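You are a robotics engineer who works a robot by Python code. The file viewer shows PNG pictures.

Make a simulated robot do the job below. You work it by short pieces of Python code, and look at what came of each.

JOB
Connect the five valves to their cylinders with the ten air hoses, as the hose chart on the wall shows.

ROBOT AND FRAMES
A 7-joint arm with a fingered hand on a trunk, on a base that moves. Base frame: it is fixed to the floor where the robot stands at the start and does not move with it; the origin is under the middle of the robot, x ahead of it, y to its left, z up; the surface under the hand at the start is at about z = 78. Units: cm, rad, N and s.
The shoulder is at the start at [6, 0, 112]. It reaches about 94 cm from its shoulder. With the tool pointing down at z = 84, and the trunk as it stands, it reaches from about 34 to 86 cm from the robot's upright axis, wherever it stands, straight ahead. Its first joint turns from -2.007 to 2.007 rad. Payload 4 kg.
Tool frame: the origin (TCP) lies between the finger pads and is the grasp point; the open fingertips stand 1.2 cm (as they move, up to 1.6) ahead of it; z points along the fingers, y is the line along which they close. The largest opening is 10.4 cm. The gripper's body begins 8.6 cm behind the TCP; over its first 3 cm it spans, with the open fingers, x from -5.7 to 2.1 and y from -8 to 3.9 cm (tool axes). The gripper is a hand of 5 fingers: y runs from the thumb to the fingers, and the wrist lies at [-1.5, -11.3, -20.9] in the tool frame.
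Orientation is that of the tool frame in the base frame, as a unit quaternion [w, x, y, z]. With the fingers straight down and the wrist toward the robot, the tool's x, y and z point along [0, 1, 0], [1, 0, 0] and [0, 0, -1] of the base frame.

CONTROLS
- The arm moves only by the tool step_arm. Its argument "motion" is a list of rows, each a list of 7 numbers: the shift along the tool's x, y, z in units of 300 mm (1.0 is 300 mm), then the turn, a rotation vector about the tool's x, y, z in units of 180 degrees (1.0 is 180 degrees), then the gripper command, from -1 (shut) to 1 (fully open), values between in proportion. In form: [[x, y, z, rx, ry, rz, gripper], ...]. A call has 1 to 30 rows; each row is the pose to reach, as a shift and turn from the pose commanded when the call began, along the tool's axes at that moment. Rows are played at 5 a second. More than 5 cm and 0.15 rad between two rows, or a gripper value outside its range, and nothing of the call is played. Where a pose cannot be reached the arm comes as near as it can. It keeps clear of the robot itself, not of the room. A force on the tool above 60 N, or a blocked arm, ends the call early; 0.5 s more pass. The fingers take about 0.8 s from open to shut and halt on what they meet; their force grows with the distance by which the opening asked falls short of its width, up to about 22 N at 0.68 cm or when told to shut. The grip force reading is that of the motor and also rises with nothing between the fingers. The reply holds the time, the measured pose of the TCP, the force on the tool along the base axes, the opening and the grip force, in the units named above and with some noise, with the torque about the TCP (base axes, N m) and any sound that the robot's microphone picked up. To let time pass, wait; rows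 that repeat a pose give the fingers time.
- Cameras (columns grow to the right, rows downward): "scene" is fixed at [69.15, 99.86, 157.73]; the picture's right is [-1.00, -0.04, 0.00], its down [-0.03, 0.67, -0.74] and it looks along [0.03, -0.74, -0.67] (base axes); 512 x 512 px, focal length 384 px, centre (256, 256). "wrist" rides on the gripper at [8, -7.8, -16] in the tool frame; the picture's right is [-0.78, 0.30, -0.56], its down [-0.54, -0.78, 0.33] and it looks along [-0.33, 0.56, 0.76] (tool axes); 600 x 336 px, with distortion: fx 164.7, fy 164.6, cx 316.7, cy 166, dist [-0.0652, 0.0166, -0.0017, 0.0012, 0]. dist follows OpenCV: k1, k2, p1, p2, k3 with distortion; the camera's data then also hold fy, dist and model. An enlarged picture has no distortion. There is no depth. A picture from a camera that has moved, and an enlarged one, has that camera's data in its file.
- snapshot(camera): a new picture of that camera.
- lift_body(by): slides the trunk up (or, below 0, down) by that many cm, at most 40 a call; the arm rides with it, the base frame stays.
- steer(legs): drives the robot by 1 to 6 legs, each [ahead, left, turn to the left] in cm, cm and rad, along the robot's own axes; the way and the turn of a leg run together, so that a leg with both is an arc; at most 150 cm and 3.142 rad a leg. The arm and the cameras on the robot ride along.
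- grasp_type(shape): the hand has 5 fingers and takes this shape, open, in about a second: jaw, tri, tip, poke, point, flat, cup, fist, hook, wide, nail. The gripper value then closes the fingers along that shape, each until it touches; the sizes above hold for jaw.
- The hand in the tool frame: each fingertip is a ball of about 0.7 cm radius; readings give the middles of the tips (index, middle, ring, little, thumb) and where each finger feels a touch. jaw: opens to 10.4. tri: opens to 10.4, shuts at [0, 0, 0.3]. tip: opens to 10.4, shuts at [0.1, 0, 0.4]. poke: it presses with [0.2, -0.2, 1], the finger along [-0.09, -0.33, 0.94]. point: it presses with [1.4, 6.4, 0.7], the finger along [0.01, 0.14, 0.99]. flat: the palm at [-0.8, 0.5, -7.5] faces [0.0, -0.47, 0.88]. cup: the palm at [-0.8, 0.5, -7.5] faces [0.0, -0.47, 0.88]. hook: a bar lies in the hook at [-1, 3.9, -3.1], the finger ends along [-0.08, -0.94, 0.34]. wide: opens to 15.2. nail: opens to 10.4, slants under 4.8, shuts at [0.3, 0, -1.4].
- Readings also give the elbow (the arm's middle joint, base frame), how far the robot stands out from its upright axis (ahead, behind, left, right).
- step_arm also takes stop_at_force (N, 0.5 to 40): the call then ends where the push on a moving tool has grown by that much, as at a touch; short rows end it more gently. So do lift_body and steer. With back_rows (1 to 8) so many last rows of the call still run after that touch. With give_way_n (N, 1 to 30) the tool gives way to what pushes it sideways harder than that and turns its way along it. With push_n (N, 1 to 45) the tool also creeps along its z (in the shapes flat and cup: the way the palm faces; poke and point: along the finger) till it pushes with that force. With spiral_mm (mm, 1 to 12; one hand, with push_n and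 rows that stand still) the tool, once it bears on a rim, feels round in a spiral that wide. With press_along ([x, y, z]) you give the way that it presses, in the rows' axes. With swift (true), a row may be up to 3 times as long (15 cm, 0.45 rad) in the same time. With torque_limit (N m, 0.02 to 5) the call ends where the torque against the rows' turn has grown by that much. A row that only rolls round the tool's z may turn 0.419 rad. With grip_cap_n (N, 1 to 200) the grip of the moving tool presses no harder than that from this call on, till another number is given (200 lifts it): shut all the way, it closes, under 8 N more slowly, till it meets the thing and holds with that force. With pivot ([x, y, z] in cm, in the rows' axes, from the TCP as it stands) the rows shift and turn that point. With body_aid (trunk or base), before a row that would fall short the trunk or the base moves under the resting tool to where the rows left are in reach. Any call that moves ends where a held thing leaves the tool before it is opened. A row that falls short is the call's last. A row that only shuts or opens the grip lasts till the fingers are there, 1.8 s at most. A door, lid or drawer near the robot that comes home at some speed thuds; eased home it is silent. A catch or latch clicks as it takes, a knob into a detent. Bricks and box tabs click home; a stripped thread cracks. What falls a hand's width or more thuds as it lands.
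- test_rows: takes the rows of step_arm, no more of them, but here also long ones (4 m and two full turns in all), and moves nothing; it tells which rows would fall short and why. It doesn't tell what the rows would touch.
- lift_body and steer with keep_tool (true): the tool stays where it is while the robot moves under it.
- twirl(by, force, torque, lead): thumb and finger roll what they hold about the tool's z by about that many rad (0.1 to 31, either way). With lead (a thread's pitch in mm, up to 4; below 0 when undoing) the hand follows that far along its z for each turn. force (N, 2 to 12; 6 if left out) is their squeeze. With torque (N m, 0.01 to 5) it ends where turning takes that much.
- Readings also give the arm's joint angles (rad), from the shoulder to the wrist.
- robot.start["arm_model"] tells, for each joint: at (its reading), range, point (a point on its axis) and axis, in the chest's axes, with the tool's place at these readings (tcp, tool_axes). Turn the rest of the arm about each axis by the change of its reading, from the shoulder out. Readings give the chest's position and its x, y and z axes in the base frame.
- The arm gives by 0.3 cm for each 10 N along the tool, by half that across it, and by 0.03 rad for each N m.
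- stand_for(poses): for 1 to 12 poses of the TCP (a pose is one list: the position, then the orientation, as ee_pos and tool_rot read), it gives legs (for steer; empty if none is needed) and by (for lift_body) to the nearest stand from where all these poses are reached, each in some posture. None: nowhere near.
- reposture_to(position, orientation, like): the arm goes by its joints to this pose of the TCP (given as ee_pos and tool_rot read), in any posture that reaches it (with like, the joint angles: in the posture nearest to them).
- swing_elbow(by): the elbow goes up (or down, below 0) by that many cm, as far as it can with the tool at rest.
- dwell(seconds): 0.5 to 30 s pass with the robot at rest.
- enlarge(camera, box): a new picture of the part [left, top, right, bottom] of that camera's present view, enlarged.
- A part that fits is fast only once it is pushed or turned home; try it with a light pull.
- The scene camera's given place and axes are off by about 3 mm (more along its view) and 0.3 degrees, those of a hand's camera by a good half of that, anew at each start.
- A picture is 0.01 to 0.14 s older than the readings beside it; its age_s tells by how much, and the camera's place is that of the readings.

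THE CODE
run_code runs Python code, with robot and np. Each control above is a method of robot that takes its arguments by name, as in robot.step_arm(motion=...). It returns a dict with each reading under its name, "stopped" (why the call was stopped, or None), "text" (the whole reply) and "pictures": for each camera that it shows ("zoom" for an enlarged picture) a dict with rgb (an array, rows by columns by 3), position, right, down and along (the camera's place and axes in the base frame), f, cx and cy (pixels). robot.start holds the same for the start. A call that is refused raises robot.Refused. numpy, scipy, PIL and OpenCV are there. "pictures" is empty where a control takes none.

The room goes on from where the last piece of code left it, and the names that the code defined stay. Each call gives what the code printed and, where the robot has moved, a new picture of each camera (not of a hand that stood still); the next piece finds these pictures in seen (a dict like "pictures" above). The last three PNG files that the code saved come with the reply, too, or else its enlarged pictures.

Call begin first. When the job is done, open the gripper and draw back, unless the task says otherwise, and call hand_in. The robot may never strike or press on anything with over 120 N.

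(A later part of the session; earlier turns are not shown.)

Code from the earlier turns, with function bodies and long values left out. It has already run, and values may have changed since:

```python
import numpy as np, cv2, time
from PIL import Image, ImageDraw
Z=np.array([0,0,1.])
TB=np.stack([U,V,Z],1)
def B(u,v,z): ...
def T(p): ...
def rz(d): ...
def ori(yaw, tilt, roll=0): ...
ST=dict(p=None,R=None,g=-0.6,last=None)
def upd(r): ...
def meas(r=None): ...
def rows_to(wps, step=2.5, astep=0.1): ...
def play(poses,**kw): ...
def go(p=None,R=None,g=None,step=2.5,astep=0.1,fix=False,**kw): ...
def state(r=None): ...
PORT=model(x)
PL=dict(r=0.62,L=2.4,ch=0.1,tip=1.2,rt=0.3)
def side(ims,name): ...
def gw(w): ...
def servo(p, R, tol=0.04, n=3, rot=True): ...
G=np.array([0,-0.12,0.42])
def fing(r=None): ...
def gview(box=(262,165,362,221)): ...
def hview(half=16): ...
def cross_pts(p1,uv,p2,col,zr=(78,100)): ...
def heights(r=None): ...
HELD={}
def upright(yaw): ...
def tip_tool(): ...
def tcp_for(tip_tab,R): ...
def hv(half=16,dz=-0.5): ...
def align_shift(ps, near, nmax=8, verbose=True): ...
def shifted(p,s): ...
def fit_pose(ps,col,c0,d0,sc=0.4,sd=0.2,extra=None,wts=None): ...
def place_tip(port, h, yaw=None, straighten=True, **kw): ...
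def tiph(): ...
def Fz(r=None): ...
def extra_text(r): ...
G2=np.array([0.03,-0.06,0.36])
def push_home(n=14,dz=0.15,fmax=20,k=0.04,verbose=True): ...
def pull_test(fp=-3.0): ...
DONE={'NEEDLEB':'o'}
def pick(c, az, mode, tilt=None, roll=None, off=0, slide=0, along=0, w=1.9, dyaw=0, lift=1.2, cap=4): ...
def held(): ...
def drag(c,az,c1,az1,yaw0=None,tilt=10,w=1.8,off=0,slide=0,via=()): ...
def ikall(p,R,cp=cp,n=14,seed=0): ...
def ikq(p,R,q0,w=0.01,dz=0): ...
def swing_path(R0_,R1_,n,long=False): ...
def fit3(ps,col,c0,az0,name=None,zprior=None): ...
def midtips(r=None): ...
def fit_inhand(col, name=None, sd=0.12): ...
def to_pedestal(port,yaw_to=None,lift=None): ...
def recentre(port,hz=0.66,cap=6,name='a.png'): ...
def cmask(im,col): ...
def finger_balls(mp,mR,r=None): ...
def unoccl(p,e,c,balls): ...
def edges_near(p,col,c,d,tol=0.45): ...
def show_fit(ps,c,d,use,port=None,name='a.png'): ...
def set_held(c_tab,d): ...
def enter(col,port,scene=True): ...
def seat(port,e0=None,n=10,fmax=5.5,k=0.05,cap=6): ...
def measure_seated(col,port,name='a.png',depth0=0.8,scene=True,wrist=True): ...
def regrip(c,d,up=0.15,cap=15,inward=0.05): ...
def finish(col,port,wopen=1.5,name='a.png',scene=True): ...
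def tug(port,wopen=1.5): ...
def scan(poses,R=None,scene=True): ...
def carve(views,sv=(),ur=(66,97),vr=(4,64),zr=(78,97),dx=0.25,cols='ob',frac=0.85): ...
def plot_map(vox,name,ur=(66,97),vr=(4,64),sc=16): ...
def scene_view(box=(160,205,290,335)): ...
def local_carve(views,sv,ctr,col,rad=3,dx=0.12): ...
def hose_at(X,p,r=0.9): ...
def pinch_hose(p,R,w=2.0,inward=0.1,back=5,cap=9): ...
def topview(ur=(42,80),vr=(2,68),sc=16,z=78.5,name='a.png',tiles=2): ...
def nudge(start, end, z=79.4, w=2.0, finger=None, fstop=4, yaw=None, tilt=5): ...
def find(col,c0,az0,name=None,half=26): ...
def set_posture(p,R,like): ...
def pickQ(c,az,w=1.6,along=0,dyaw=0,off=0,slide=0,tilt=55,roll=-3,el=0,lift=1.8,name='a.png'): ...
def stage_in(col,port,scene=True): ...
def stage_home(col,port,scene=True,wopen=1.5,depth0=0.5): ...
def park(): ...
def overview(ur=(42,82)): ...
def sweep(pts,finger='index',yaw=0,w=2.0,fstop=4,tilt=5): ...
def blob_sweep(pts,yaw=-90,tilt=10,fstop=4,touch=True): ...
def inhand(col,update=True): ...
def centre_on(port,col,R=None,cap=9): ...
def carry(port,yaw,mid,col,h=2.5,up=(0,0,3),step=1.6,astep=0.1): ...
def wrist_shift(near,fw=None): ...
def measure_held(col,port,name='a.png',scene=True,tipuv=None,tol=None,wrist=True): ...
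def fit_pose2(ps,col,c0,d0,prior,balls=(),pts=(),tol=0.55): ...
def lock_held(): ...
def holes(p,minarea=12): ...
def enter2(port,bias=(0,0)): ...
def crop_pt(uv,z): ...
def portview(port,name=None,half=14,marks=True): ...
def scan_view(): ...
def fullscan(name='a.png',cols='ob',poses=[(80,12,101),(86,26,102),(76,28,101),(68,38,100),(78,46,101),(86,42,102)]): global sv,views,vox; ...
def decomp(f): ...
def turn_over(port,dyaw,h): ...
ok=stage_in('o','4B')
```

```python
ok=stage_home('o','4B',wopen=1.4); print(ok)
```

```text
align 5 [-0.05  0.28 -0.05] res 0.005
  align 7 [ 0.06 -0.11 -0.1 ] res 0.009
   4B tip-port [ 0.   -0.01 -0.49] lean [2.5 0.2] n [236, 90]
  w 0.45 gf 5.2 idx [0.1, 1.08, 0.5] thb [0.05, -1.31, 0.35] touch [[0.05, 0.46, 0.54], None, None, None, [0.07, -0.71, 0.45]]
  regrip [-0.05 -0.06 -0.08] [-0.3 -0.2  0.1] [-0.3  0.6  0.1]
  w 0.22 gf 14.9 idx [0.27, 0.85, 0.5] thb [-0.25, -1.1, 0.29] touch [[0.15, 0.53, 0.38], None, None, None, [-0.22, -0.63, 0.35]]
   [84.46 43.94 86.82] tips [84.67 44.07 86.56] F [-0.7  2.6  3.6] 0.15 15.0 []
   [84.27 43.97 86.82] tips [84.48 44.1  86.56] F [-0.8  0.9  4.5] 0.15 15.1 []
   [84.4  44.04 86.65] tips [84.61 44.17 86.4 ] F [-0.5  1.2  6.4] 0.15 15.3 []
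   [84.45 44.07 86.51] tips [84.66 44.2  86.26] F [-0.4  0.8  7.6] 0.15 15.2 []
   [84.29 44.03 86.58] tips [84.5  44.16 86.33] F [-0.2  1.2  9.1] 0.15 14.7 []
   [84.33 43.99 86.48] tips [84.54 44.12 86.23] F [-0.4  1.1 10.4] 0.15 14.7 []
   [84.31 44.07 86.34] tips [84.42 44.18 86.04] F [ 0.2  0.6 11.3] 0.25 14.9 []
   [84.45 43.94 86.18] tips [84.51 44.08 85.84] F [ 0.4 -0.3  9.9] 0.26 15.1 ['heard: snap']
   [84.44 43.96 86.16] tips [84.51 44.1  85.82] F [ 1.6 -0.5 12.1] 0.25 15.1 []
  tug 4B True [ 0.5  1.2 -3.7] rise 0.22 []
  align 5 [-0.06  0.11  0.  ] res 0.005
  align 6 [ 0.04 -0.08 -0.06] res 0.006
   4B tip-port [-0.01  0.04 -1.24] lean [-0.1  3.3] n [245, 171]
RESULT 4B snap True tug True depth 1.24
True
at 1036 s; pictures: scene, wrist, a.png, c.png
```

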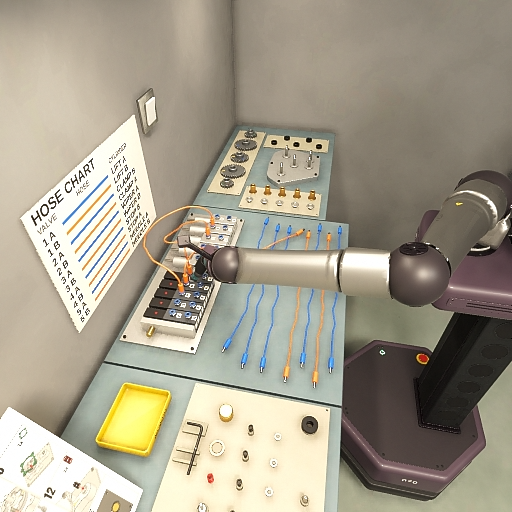

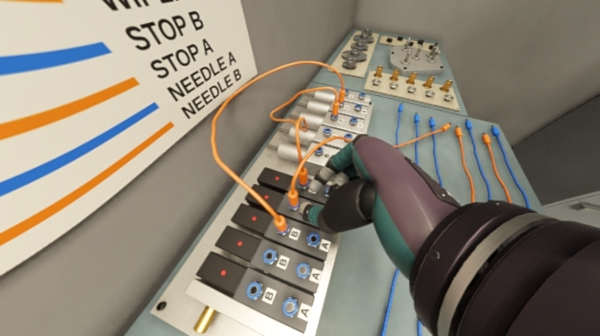

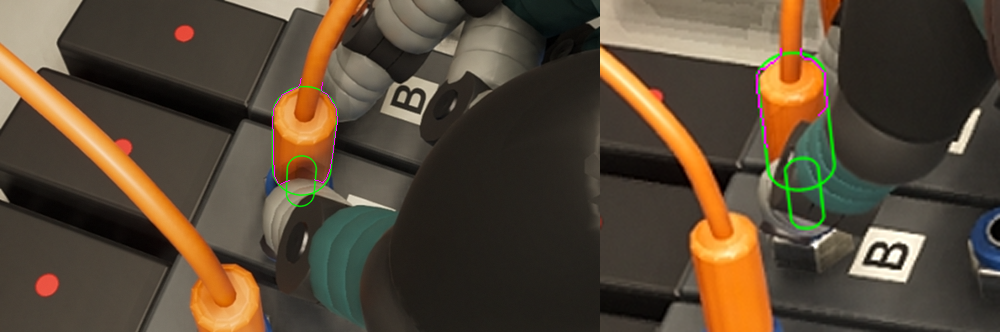

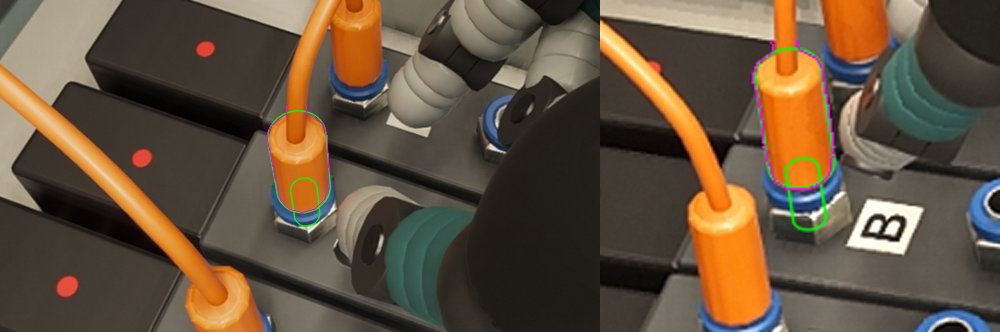

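```python
go(T(ST['p'])+(-3,3,2),step=1.0,stop_at_force=4)
park(); overview()
```

```text
at 1048 s; pictures: scene, wrist, a.png, b.png
```

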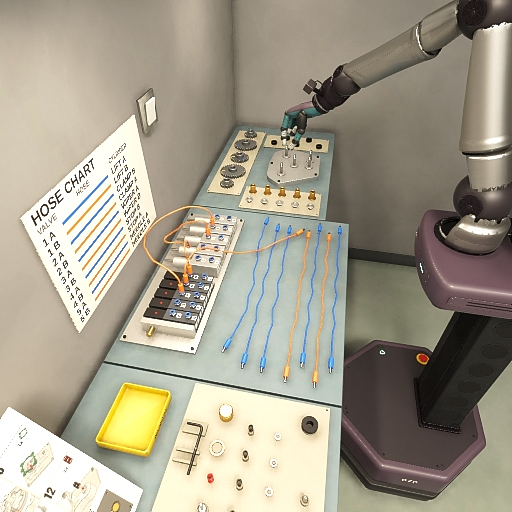

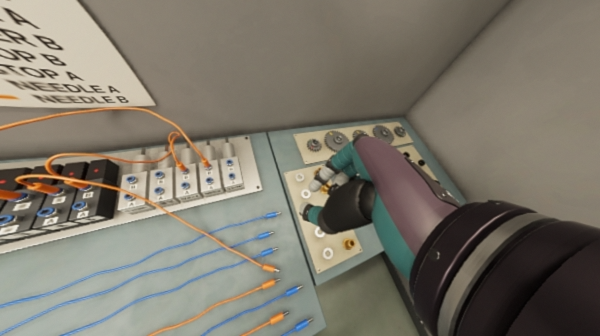

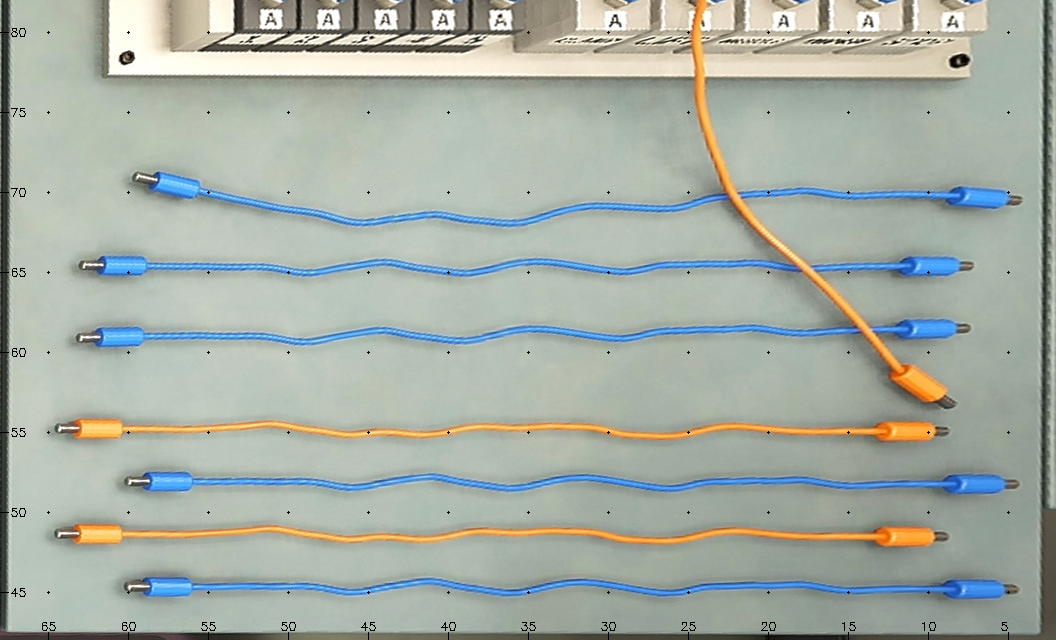

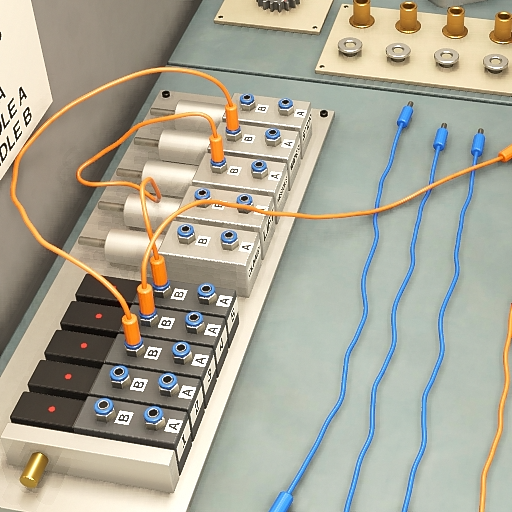

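```python
HELD['tight']=False
c,az=find('o',(58.1,10.6),-122,name='c.png'); print(c,az)
go((62,14,96),ori(az+90,-45),step=3)
state()
ok=pickQ(c,az); print(ok)
if ok:
    go(T(ST['p'])+(0.5,0.5,3.5),step=0.6); fing()
    off,im=inhand('o'); side([im],'b.png')
```

```text
plug [58.03 10.78 78.6 ] az -125.0 el 0 res 0.75
[58.034 10.779 78.6  ] -125.01505221503528
t 1051.8 tcp [62.27 13.95 95.89] F [ 0.5 -0.6  0. ] M [-0.02 -0.    0.01] w 1.26 gf 0.2 q [-0.78  1.05 -1.13  1.84 -0.13  0.47  0.52] elb [ 40.  54. 129.] chest [ 12.6  32.5 111.7]
STOPPED: stopped in row 15: the force on the tool changed by as much as was asked; the commanded pose now lies on the row's line, as far along as the tool got
 down [ 0.05 -0.13  0.01] [79.09, 78.86] [0.1 0.  2.1] [[0.41, 2.84, -1.52], None, None, None, None]
 shut [78.84, 78.9] [-0.3 -0.4  0.7] 0.52
 pressed 4 [78.59, 78.75] [-0.1 -0.7  5.7]
  w 0.52 gf 2.0 idx [0.08, 1.16, 0.48] thb [-0.11, -1.06, 0.24] touch [[0.11, 0.87, 0.54], None, None, None, [-0.02, -0.79, 0.68]]
  w 0.49 gf 3.9 idx [0.08, 1.11, 0.45] thb [0.01, -1.11, 0.3] touch [[0.09, 0.6, 0.43], None, None, None, [0.14, -0.44, 0.55]]
 spread 2.22
True
  w 0.52 gf 4.2 idx [0.08, 1.11, 0.45] thb [0.0, -1.12, 0.28] touch [[0.16, 0.56, 0.43], None, None, None, [0.11, -0.6, 0.37]]
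  inhand off 0.36 angle 36.6 c [0.57 0.13 0.27] gf 4.2 w 0.52 n [197]
at 1068 s; pictures: scene, wrist, c.png, a.png, b.png
```

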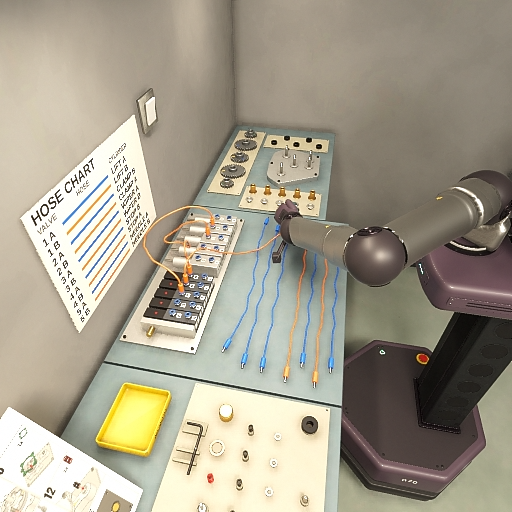

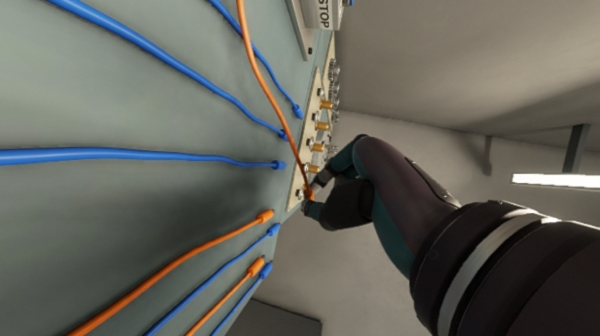

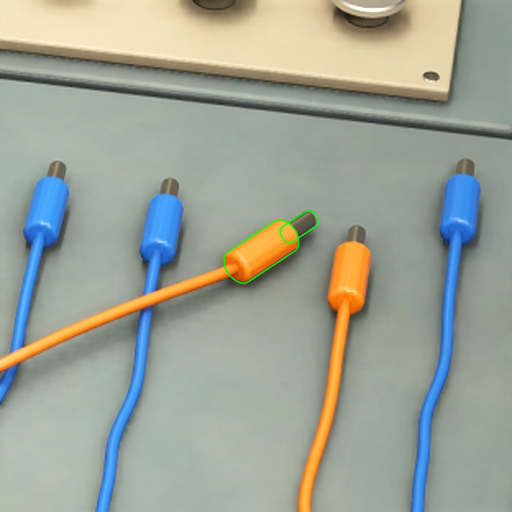

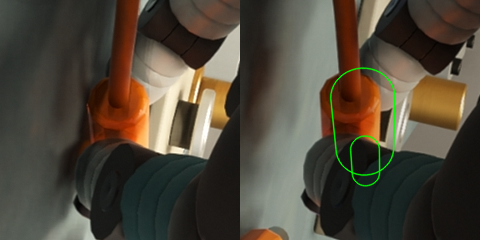

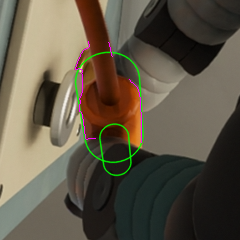

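```python
HELD['c']=HELD['c0'].copy()
R=ori(30,-55,-3)
go((66,13,86.5),ori(0,-55,-3),step=1.2,astep=0.07); fing()
if held(): ok=centre_on('STOPA','o',R); print(ok)
```

```text
w 0.52 gf 3.7 idx [0.08, 1.11, 0.45] thb [0.0, -1.12, 0.28] touch [[0.07, 0.63, 0.43], None, None, None, [0.14, -0.53, 0.44]]
  inhand off 0.21 angle 35.2 c [ 0.23 -0.02  0.47] gf 3.7 w 0.52 n [95]
  contact [84.91, 85.01] [-0.2  0.5  2. ]
  push [84.91, 84.88] [-0.  -0.3  2.1] 1.3
  push [84.6, 84.58] [-0.5  0.5  2.1] 1.1
  w 0.36 gf 3.8 idx [0.09, 1.15, 0.42] thb [-0.06, -1.09, 0.35] touch [[0.1, 0.62, 0.51], None, None, None, [-0.04, -0.54, 0.4]]
  inhand off 0.02 angle 34.1 c [0.02 0.04 0.4 ] gf 3.8 w 0.36 n [85]
True
at 1081 s; pictures: scene, wrist, b.png
```

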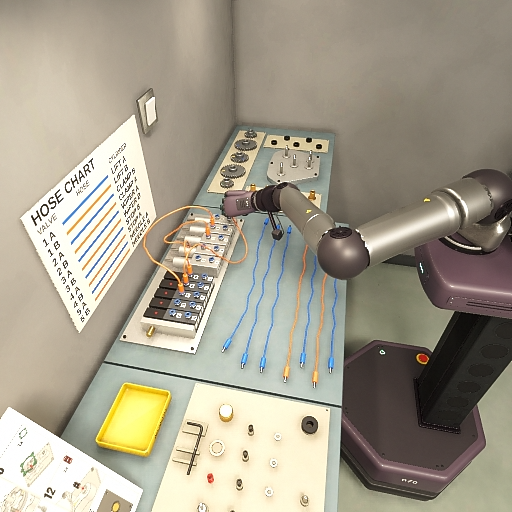

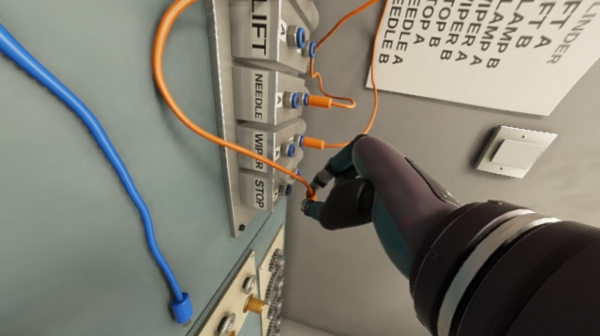

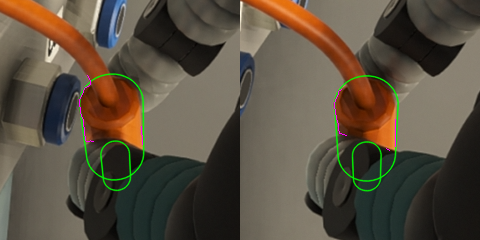

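```python
ok=carry('STOPA',-75,(74,15,87.5),'o',up=(-4,0,0)); print(ok)
if ok: measure_held('o','STOPA')
```

```text
w 0.43 gf 4.0 idx [0.11, 1.04, 0.4] thb [-0.06, -1.09, 0.35] touch [[0.1, 0.64, 0.39], None, None, None, [-0.01, -0.54, 0.46]]
  inhand off -0.23 angle 42.7 c [-0.13 -0.01  0.21] gf 4.0 w 0.43 n [96]
t 1089.1 tcp [81.06 13.88 89.22] F [ 0.3  0.1 -0.5] M [0.01 0.01 0.  ] w 0.43 gf 3.9 q [-0.2   1.   -0.61  1.61 -0.04 -0.09  1.59] elb [ 47.  38. 130.] chest [ 12.7  32.4 111.7]
  w 0.43 gf 3.9 idx [0.11, 1.04, 0.4] thb [-0.06, -1.09, 0.35] touch [[0.15, 0.56, 0.47], None, None, None, [-0.06, -0.56, 0.3]]
True
  align 7 [0.03 0.3  0.13] res 0.013
  align 4 [-0.03  0.08  0.11] res 0.024
  tip-port [0.72 0.2  2.45] lean [2.6 1. ] c [-0.08  0.01  0.26] d [-0.522 -0.001  0.853] off -0.15 n [72, 15]
at 1089 s; pictures: scene, wrist, a.png
```

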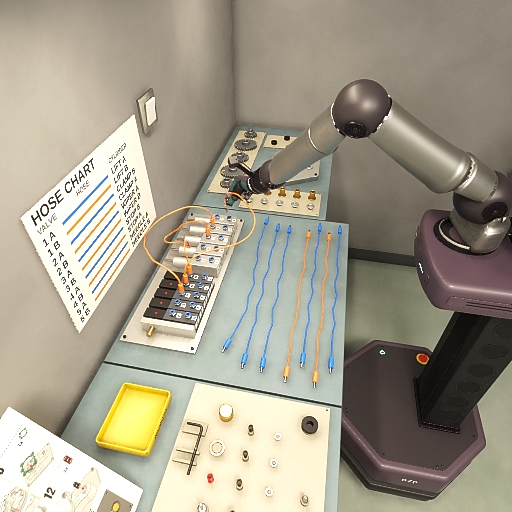

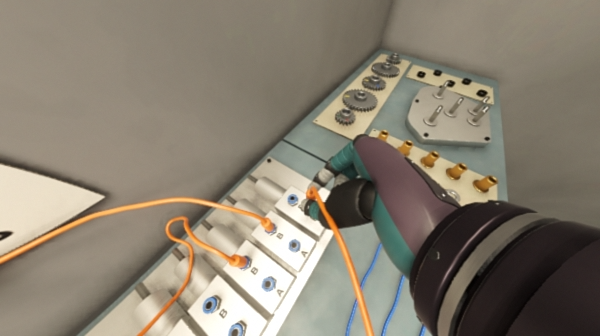

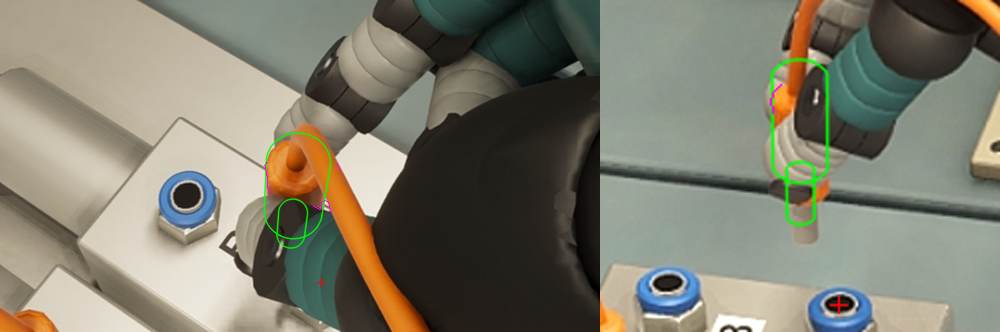

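```python
HELD['c0']=HELD['c0']+0.5*HELD['d0']
measure_held('o','STOPA',tipuv=(806,239),tol=0.6)
```

```text
align 7 [0.03 0.3  0.12] res 0.013
  align 4 [-0.03  0.08  0.1 ] res 0.027
  tip-port [0.62 0.23 1.89] lean [0.3 1.6] c [-0.39  0.01  0.72] d [-0.553 -0.021  0.833] off -0.14 n [67, 20]
at 1089 s; pictures: a.png
```

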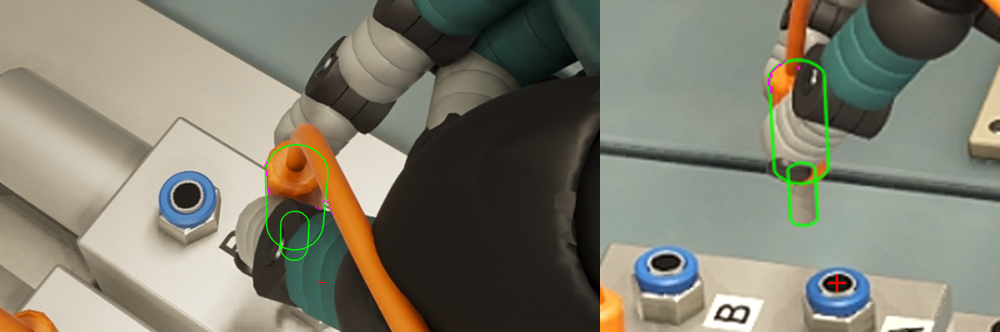

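```python
lock_held()
place_tip('STOPA',0.7)
measure_held('o','STOPA')
portview('STOPA','b.png')
```

```text
align 6 [-0.1   0.25 -0.01] res 0.013
  align 6 [-0.05  0.19  0.17] res 0.017
  tip-port [-0.26 -0.02  0.82] lean [-4.2 -0.9] c [-0.21  0.1   0.71] d [-0.609 -0.023  0.793] off -0.01 n [69, 20]
at 1090 s; pictures: scene, wrist, a.png, b.png
```

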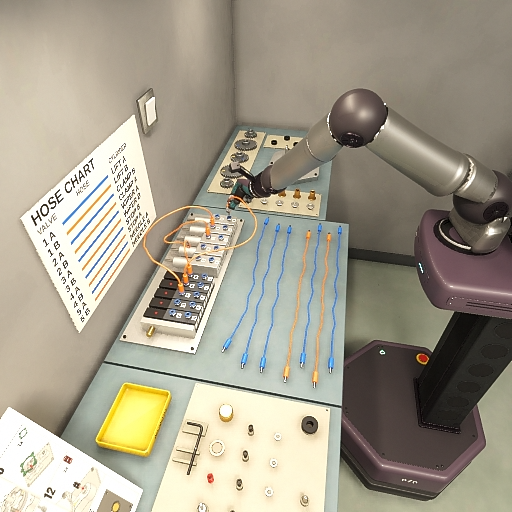

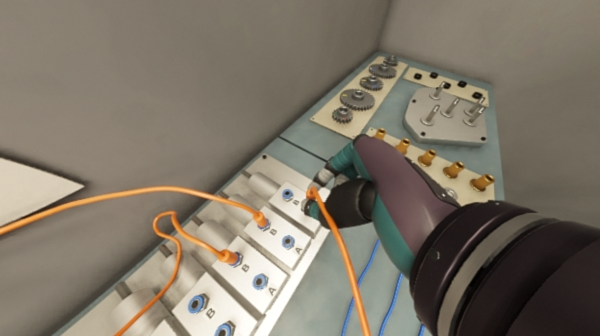

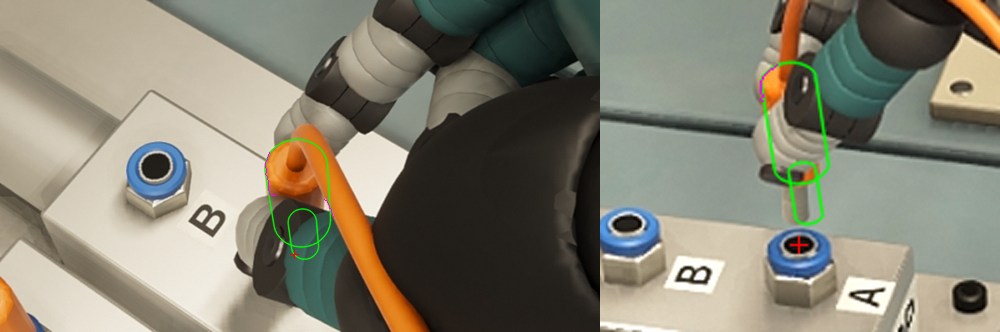

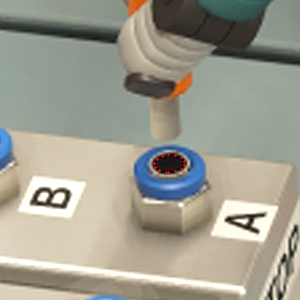

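```python
measure_held('o','STOPA',tipuv=(796,218))
dep=enter2('STOPA'); print(dep)
portview('STOPA','b.png')
```

```text
align 6 [-0.1   0.25 -0.01] res 0.012
  align 6 [-0.05  0.18  0.17] res 0.017
  tip-port [0.01 0.09 0.81] lean [0.2 0.4] c [-0.14  0.07  0.76] d [-0.544 -0.026  0.839] off 0.07 n [72, 20]
STOPPED: stopped in row 6: the force on the tool changed by as much as was asked; the commanded pose now lies on the row's line, as far along as the tool got
  entered [-0.06 -0.05  0.09] [0.6 0.2 1.2]
  w 0.48 gf 4.7 idx [0.11, 1.04, 0.4] thb [-0.06, -1.09, 0.35] touch [[0.12, 0.63, 0.41], None, None, None, [0.02, -0.6, 0.24]]
-0.08656425290929803
at 1093 s; pictures: scene, wrist, a.png, b.png
```

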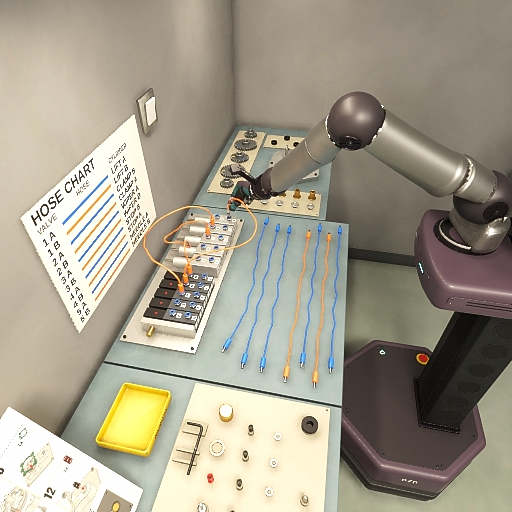

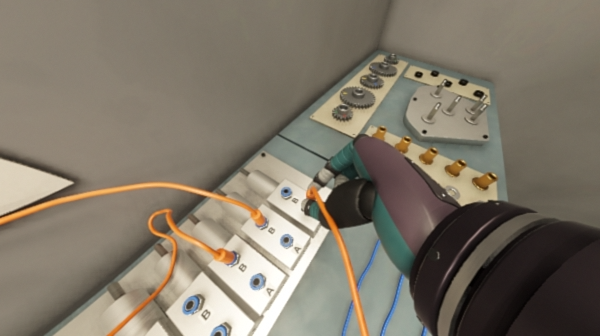

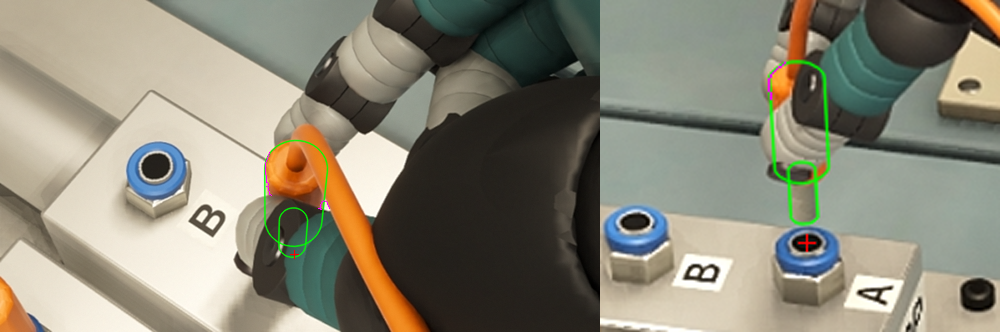

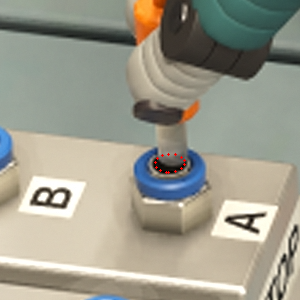

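```python
dep=seat('STOPA',(-0.03,-0.17),cap=9); print(dep)
portview('STOPA','b.png')
measure_held('o','STOPA')
```

```text
seat [-0.03  0.12 -0.06] [ 0.2 -0.1  2.9] 0.35 9.0 []
   seat [-0.07  0.09 -0.05] [0.2 0.5 4. ] 0.33 9.0 []
   seat [-0.04  0.14 -0.09] [0.3 0.4 6.2] 0.33 9.1 []
0.09214492370242056
  align 6 [-0.07  0.15 -0.06] res 0.015
  align 5 [-0.03  0.14  0.12] res 0.014
  tip-port [-0.16  0.05 -0.08] lean [-1.4 -0.4] c [-0.16  0.01  0.67] d [-0.573 -0.019  0.82 ] off -0.02 n [39, 24]
at 1096 s; pictures: scene, wrist, b.png, a.png
```

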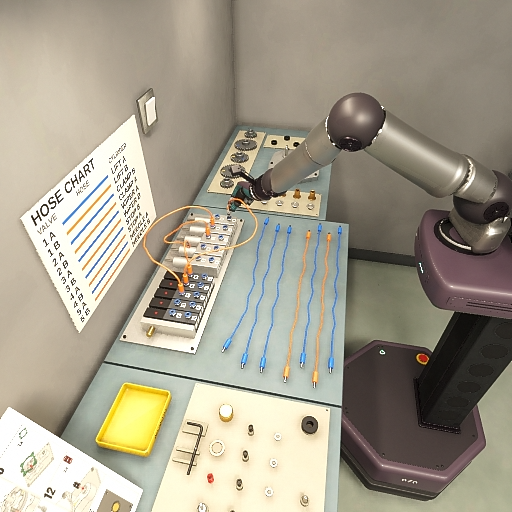

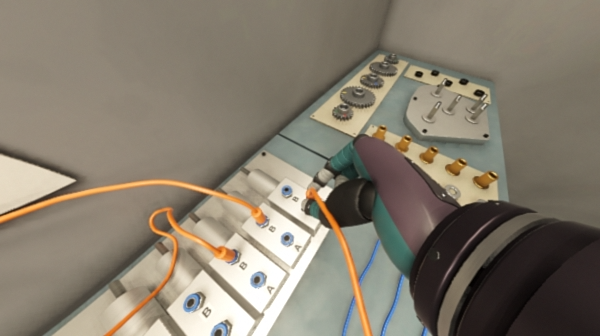

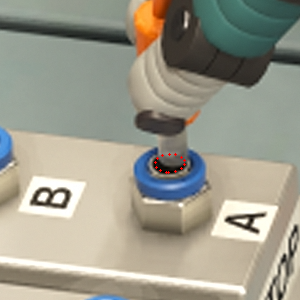

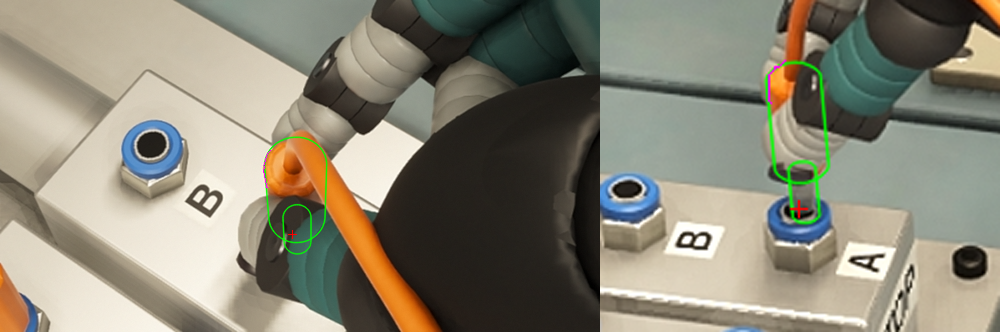

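```python
def retry(port,du,dv,low=True):
    up=min(max(Fz()[2],0)*0.04,0.4)+0.25
    play([(ST['p']+up*Z,ST['R'],-1)]*3)
    play([(ST['p']+TB@np.array([du,dv,0]),ST['R'],-1)]*3)
    print(' over',(tiph()-PORT[port]).round(2),Fz().round(1))
    portview(port,'a.png')
    if low:
        play(rows_to([(ST['p']-1.2*Z,ST['R'],-1)],0.1),stop_at_force=2.5)
        print(' lowered',(tiph()-PORT[port]).round(2),Fz().round(1))
        portview(port,'b.png')
retry('STOPA',0.07,0.12)
```

```text
over [-0.15  0.3   0.13] [ 0.2 -0.3 -0.4]
STOPPED: stopped in row 7: the force on the tool changed by as much as was asked; the commanded pose now lies on the row's line, as far along as the tool got
 lowered [-0.09  0.31 -0.21] [ 0.  -0.8  0.8]
at 1100 s; pictures: scene, wrist, a.png, b.png
```

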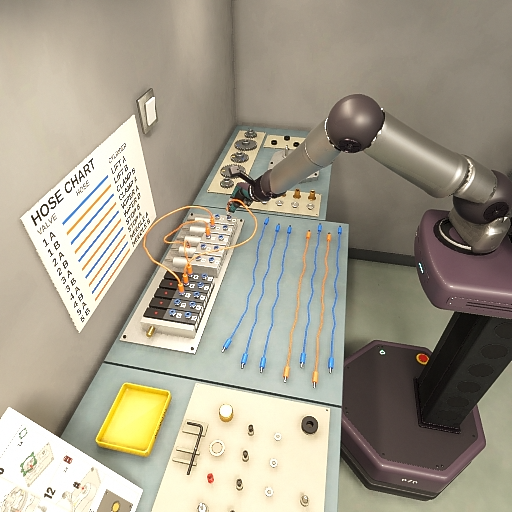

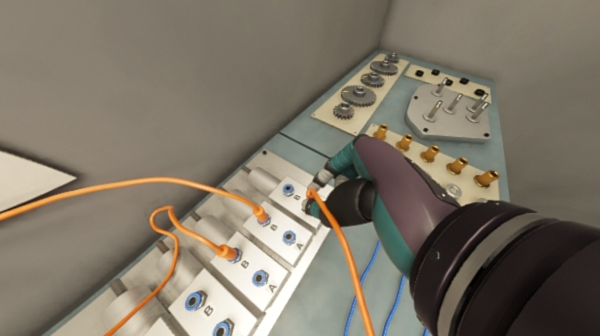

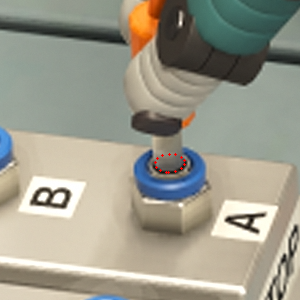

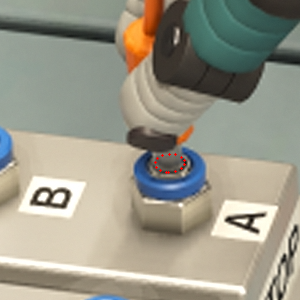

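```python
dep=seat('STOPA',None); print(dep)
portview('STOPA','b.png')
measure_held('o','STOPA')
```

```text
seat [-0.06  0.26 -0.22] [ 0.1 -0.4  0.7] 0.28 4.3 []
   seat [ 0.01  0.12 -0.33] [-0.1  0.2  2.7] 0.11 9.1 []
   seat [-0.07  0.25 -0.36] [ 0.3 -0.4  4.3] 0.11 9.5 []
   seat [-0.13  0.12 -0.53] [-0.5  0.2  4. ] 0.11 8.5 []
   seat [-0.06  0.21 -0.62] [ 0.5 -0.2  5. ] 0.11 9.1 []
   seat [-0.02  0.17 -0.66] [-0.2  0.5  6.5] 0.1 9.0 []
0.656316533959469
  align 6 [-0.06  0.22  0.06] res 0.014
  align 5 [-0.04  0.14  0.13] res 0.015
  tip-port [-0.1   0.25 -0.67] lean [-2.3 -0.6] c [-0.26 -0.02  0.77] d [-0.589 -0.02   0.808] off -0.17 n [47]
at 1105 s; pictures: scene, wrist, b.png, a.png
```

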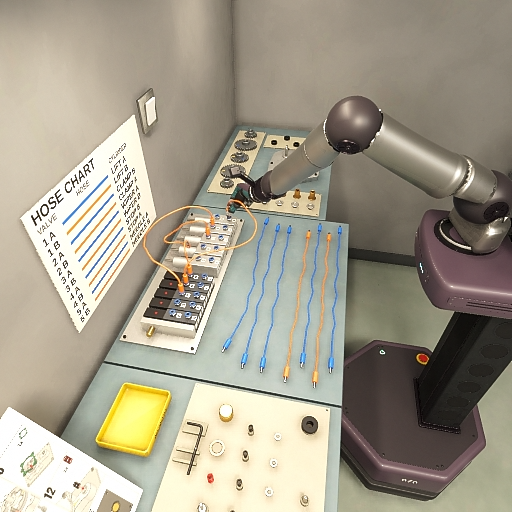

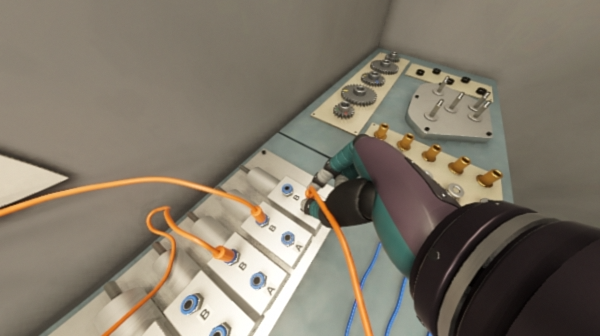

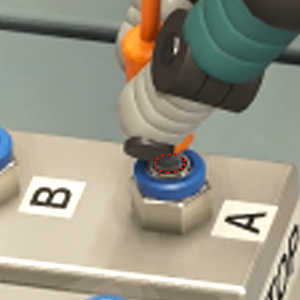

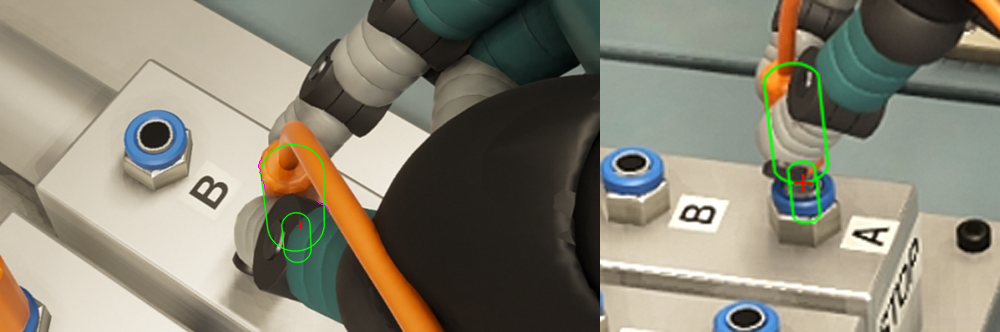

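```python
ok=stage_home('o','STOPA'); print(ok)
```

```text
align 4 [-0.06  0.26 -0.13] res 0.014
  align 5 [-0.03  0.13  0.12] res 0.012
   STOPA tip-port [-0.   -0.03 -0.62] lean [-0.5 -2.2] n [164, 45]
  w 0.35 gf 2.8 idx [0.08, 1.05, 0.38] thb [0.03, -1.19, 0.29] touch [[-0.07, 0.61, 0.26], None, None, None, [-0.11, -0.61, 0.33]]
  regrip [-0.1  -0.19  0.22] [0.1 0.3 0. ] [-0.1  0.8  0.2]
  w 0.24 gf 6.6 idx [0.08, 0.98, 0.46] thb [0.01, -1.03, 0.26] touch [[-0.08, 0.58, 0.25], None, None, None, [-0.18, -0.52, 0.31]]
   [80.51 13.88 86.42] tips [80.78 13.97 86.15] F [0.2 0.5 1. ] 0.19 7.0 []
   [80.8  14.17 86.48] tips [81.02 14.39 86.37] F [2.6 1.2 2.7] 0.02 15.1 []
   [80.81 14.13 86.44] tips [81.03 14.36 86.33] F [5.1 2.7 2.8] 0.01 15.0 []
   [81.12 14.12 86.03] tips [81.34 14.34 85.92] F [3.9 2.8 4.1] 0.01 14.5 []
   [81.18 14.19 85.93] tips [81.4  14.36 85.79] F [3.8 1.3 3.2] 0.02 15.3 []
   [81.23 14.18 85.65] tips [81.46 14.3  85.51] F [2.3 1.5 2.2] 0.02 15.2 []
   [81.36 14.35 85.54] tips [81.56 14.44 85.41] F [2.  0.7 2.3] 0.02 14.5 []
   [81.34 14.25 85.29] tips [81.54 14.33 85.16] F [1.8 1.  1.9] 0.02 15.3 []
   [81.3  14.24 85.1 ] tips [81.5  14.33 84.97] F [1.8 0.4 2. ] 0.02 14.9 []
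   [81.34 14.22 85.05] tips [81.48 14.27 84.87] F [1.  0.4 0.9] 0.02 6.4 []
   [81.65 14.32 84.83] tips [81.79 14.37 84.65] F [-0.1 -0.1  0.8] 0.01 6.7 []
   [81.56 14.35 84.66] tips [81.87 14.56 84.56] F [1.3 0.4 1.4] 0.02 13.3 []
STOPPED: stopped in row 3: the held thing left the tool; the commanded pose is now the measured one
   [81.62 14.45 84.63] tips [81.88 14.63 84.47] F [1.5 2.6 1.9] 0.01 14.7 ['stopped in row 3: the held thing left the tool; the commanded pose is now the measured one']
NO SNAP
False
at 1124 s; pictures: scene, wrist, a.png
```

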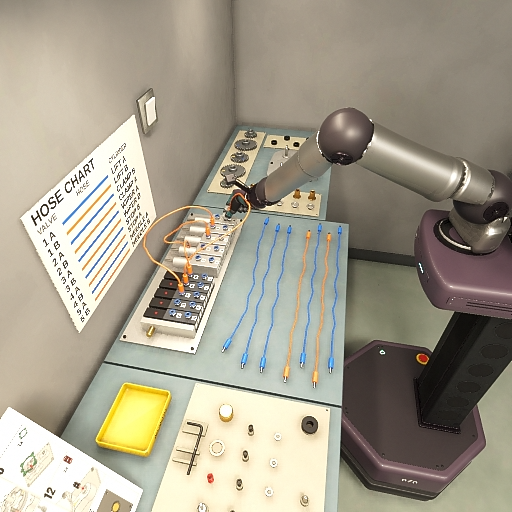

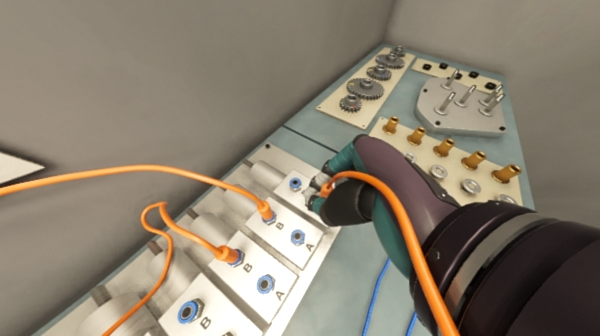

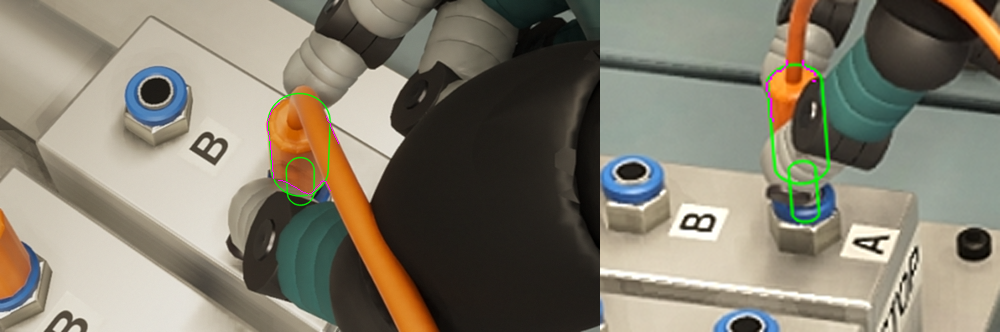

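```python
fing(); print(Fz(), G2, G, midtips())
portview('STOPA','b.png',half=22,marks=False)
Image.fromarray(gview()['rgb']).save('a.png')
```

```text
w 0.01 gf 14.7 idx [0.45, 0.19, 0.39] thb [-0.13, -0.42, 0.19] touch None
[1.535 2.555 1.93 ] [ 0.03 -0.06  0.36] [ 0.   -0.12  0.42] [ 0.16  -0.115  0.29 ]
at 1124 s; pictures: b.png, a.png
```

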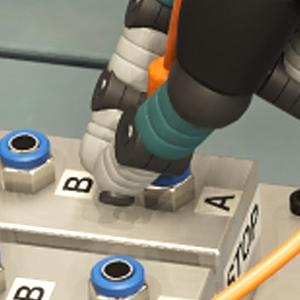

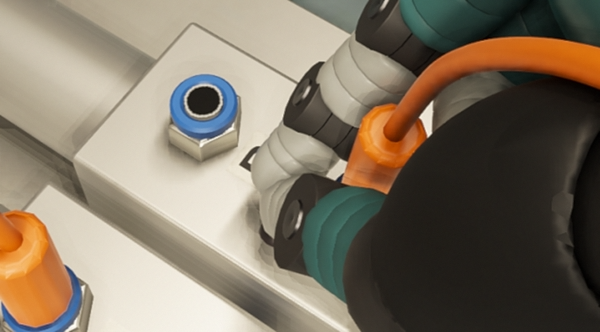

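```python
print(PORT['STOPA'])
def touch_off(n=4):
    mp,mR=meas(); o=np.cross(mR[:,1],-Z); o/=np.linalg.norm(o); ot=mR.T@o; vals=[]
    for i in range(n):
        r=upd(robot.dwell(seconds=0.5)); t=r.get('touch')
        if not t or not t[0] or not t[4]: continue
        a=[]
        for k in (0,4):
            v=np.array(t[k])-np.array(r['fingertips'][k]); a.append(v@ot/max(np.linalg.norm(v),0.3))
        vals.append(a)
    if not vals: return None,o
    v=np.mean(vals,0); print('  touch normals',v.round(2),'gf',r['gripper_force'],'w',r['width'])
    return float(v.mean()),o
def regrip(c,d,up=0.15,cap=15,inward=0.0,wopen=1.4):
    mp,mR=meas(); o=np.cross(mR[:,1],-Z); o/=np.linalg.norm(o)
    t=c-up*d-HELD['s']+inward*o
    e=servo(t-mR@G2,mR,tol=0.07,n=4,rot=False)
    for it in range(4):
        play([(ST['p'],ST['R'],-1)]*1,grip_cap_n=4)
        n,o=touch_off(3)
        if n is None: print('no touch'); return False
        if abs(n)<0.16: break
        if it==3: print('not centred'); return False
        play([(ST['p'],ST['R'],gw(wopen))]*2)
        play([(ST['p']+np.clip(n*0.9,-0.35,0.35)*o,ST['R'],gw(wopen))]*3)
    F1=Fz().round(1); fing()
    play([(ST['p'],ST['R'],-1)]*3,grip_cap_n=cap)
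    print('  regrip',e.round(2),F1,Fz().round(1)); fing()
    return held() and ST['last']['gripper_force']>0.7*cap
def push_home(n=14,dz=0.15,fmax=20,k=0.04,verbose=True):
    log=[]; t0=None
    for i in range(n):
        F=Fz(); lat=np.clip(np.array([F[0],F[1],0])*k,-0.15,0.15)
        r=play([(ST['p']-dz*Z+TB@lat,ST['R'],-1)]*3)
        mp,mR=meas(); tips=T(mp+mR@((np.array(r['fingertips'][0])+np.array(r['fingertips'][4]))/2))
        x=extra_text(r); log.append((tips[2],Fz()[2],x))
        if t0 is None: t0=tips
        if verbose: print('  ',T(mp).round(2),'tips',tips.round(2),'F',Fz().round(1),r['width'],r['gripper_force'],x)
        if Fz()[2]>fmax or r['stopped'] or x: break
        if np.hypot(*(tips-t0)[:2])>0.55 or np.hypot(*Fz()[:2])>4.5 or t0[2]-tips[2]>1.25: print('  slipping?'); break
    return log
play([(ST['p'],ST['R'],gw(1.6))]*3)
play(rows_to([(B(*(T(ST['p'])+(-0.4,-0.2,1.0))),ST['R'],gw(1.6)),(B(80.2,13.8,86.7),ST['R'],gw(1.6))],0.4),stop_at_force=3)
fing()
c,d=measure_seated('o','STOPA','a.png',depth0=0.55)
mp,mR=meas(); o=np.cross(mR[:,1],-Z); print('o dir',T(o).round(2))
```

```text
[80.568 14.03  84.116]
  w 1.74 gf 0.1 idx [0.02, 1.54, 0.4] thb [-0.02, -1.71, 0.37] touch None
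  align 4 [-0.09  0.23 -0.03] res 0.014
  align 5 [-0.03  0.13  0.12] res 0.013
   STOPA tip-port [ 0.01 -0.02 -0.56] lean [ 0.8 -3.3] n [174, 50]
o dir [0.97 0.26 0.  ]
at 1128 s; pictures: scene, wrist, a.png
```

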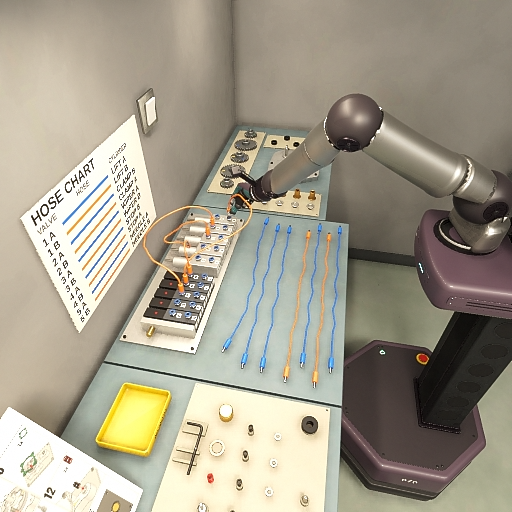

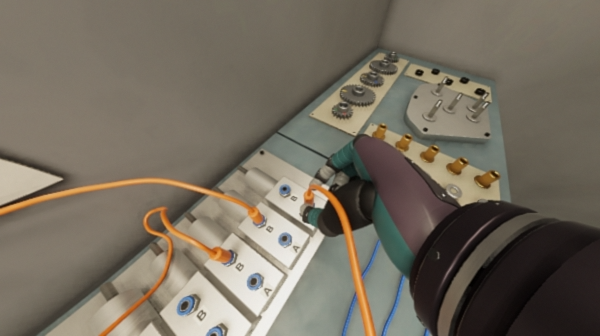

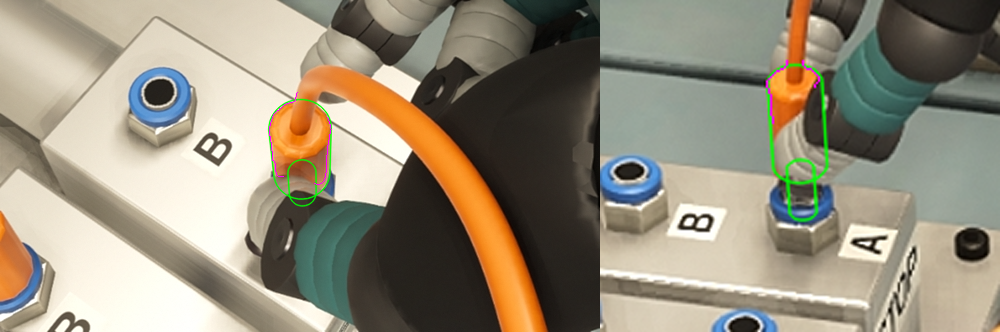

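```python
def home2(col,port,c,d,scene=True,wopen=1.5):
    if not regrip(c,d,wopen=min(wopen,1.4)): print('regrip failed'); return False
    log=push_home(n=18,fmax=19)
    snapd=any('snap' in str(l[2]) for l in log)
    if not snapd: print('NO SNAP'); return False
    push_home(n=1,fmax=14)
    play([(ST['p']+min(0.055*Fz()[2],0.7)*Z,ST['R'],-1)]*2,grip_cap_n=8)
    play([(ST['p'],ST['R'],gw(wopen))]*3)
    ok=tug(port,wopen)
    c,d=measure_seated(col,port,'c.png',depth0=1.15,scene=scene)
    dep=PORT[port][2]-T(c+d*(PL['L']/2+PL['tip']))[2]
    if dep>1.0: DONE[port]=col
    print('RESULT',port,'snap',snapd,'tug',ok,'depth',round(dep,2))
    return dep>1.0
home2('o','STOPA',c,d)
```

```text
touch normals [-0.    0.11] gf 4.0 w 0.71
  w 0.71 gf 4.0 idx [0.07, 0.83, 0.39] thb [-0.05, -1.42, 0.26] touch [[0.1, 0.3, 0.31], None, None, None, [0.02, -0.82, 0.26]]
  regrip [-0.01  0.13  0.1 ] [-0.5  0.4  0.3] [-0.1  0.3 -0.1]
  w 0.51 gf 14.8 idx [0.07, 0.75, 0.48] thb [-0.1, -1.24, 0.31] touch [[0.08, 0.29, 0.38], None, None, None, [-0.07, -0.73, 0.36]]
   [80.39 13.65 86.46] tips [80.53 13.93 86.12] F [0.1 0.4 2.4] 0.51 14.6 []
   [80.63 13.85 86.4 ] tips [80.77 14.13 86.06] F [-0.4  0.5  4.6] 0.51 14.6 []
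   [80.66 13.84 86.35] tips [80.83 14.16 86.05] F [-0.1  0.5  6. ] 0.52 14.6 []
   [80.54 13.72 86.32] tips [80.72 14.03 86.02] F [-0.7 -0.4  6.9] 0.52 15.3 []
   [80.42 13.63 86.16] tips [80.59 13.95 85.86] F [-0.6  0.3  8.8] 0.52 14.8 []
   [80.58 13.67 86.18] tips [80.75 13.99 85.88] F [-0.5  0.4 10. ] 0.54 15.0 []
   [80.35 13.58 86.22] tips [80.53 13.9  85.92] F [-0.2 -0.3 12.2] 0.54 14.7 []
   [80.4  13.71 85.75] tips [80.57 14.03 85.45] F [-1.   0.2  9.4] 0.54 15.0 ['heard: snap']
   [80.41 13.72 85.73] tips [80.58 14.04 85.43] F [-0.9 -0.6 10.7] 0.54 15.1 []
  tug STOPA True [ 0.5  0.9 -4.5] rise 0.38 []
  align 5 [-0.03  0.36 -0.1 ] res 0.011
  align 5 [-0.03  0.13  0.12] res 0.017
   STOPA tip-port [ 0.02  0.02 -1.19] lean [1.5 1.4] n [239, 148]
RESULT STOPA snap True tug True depth 1.19
at 1152 s; pictures: scene, wrist, c.png
```

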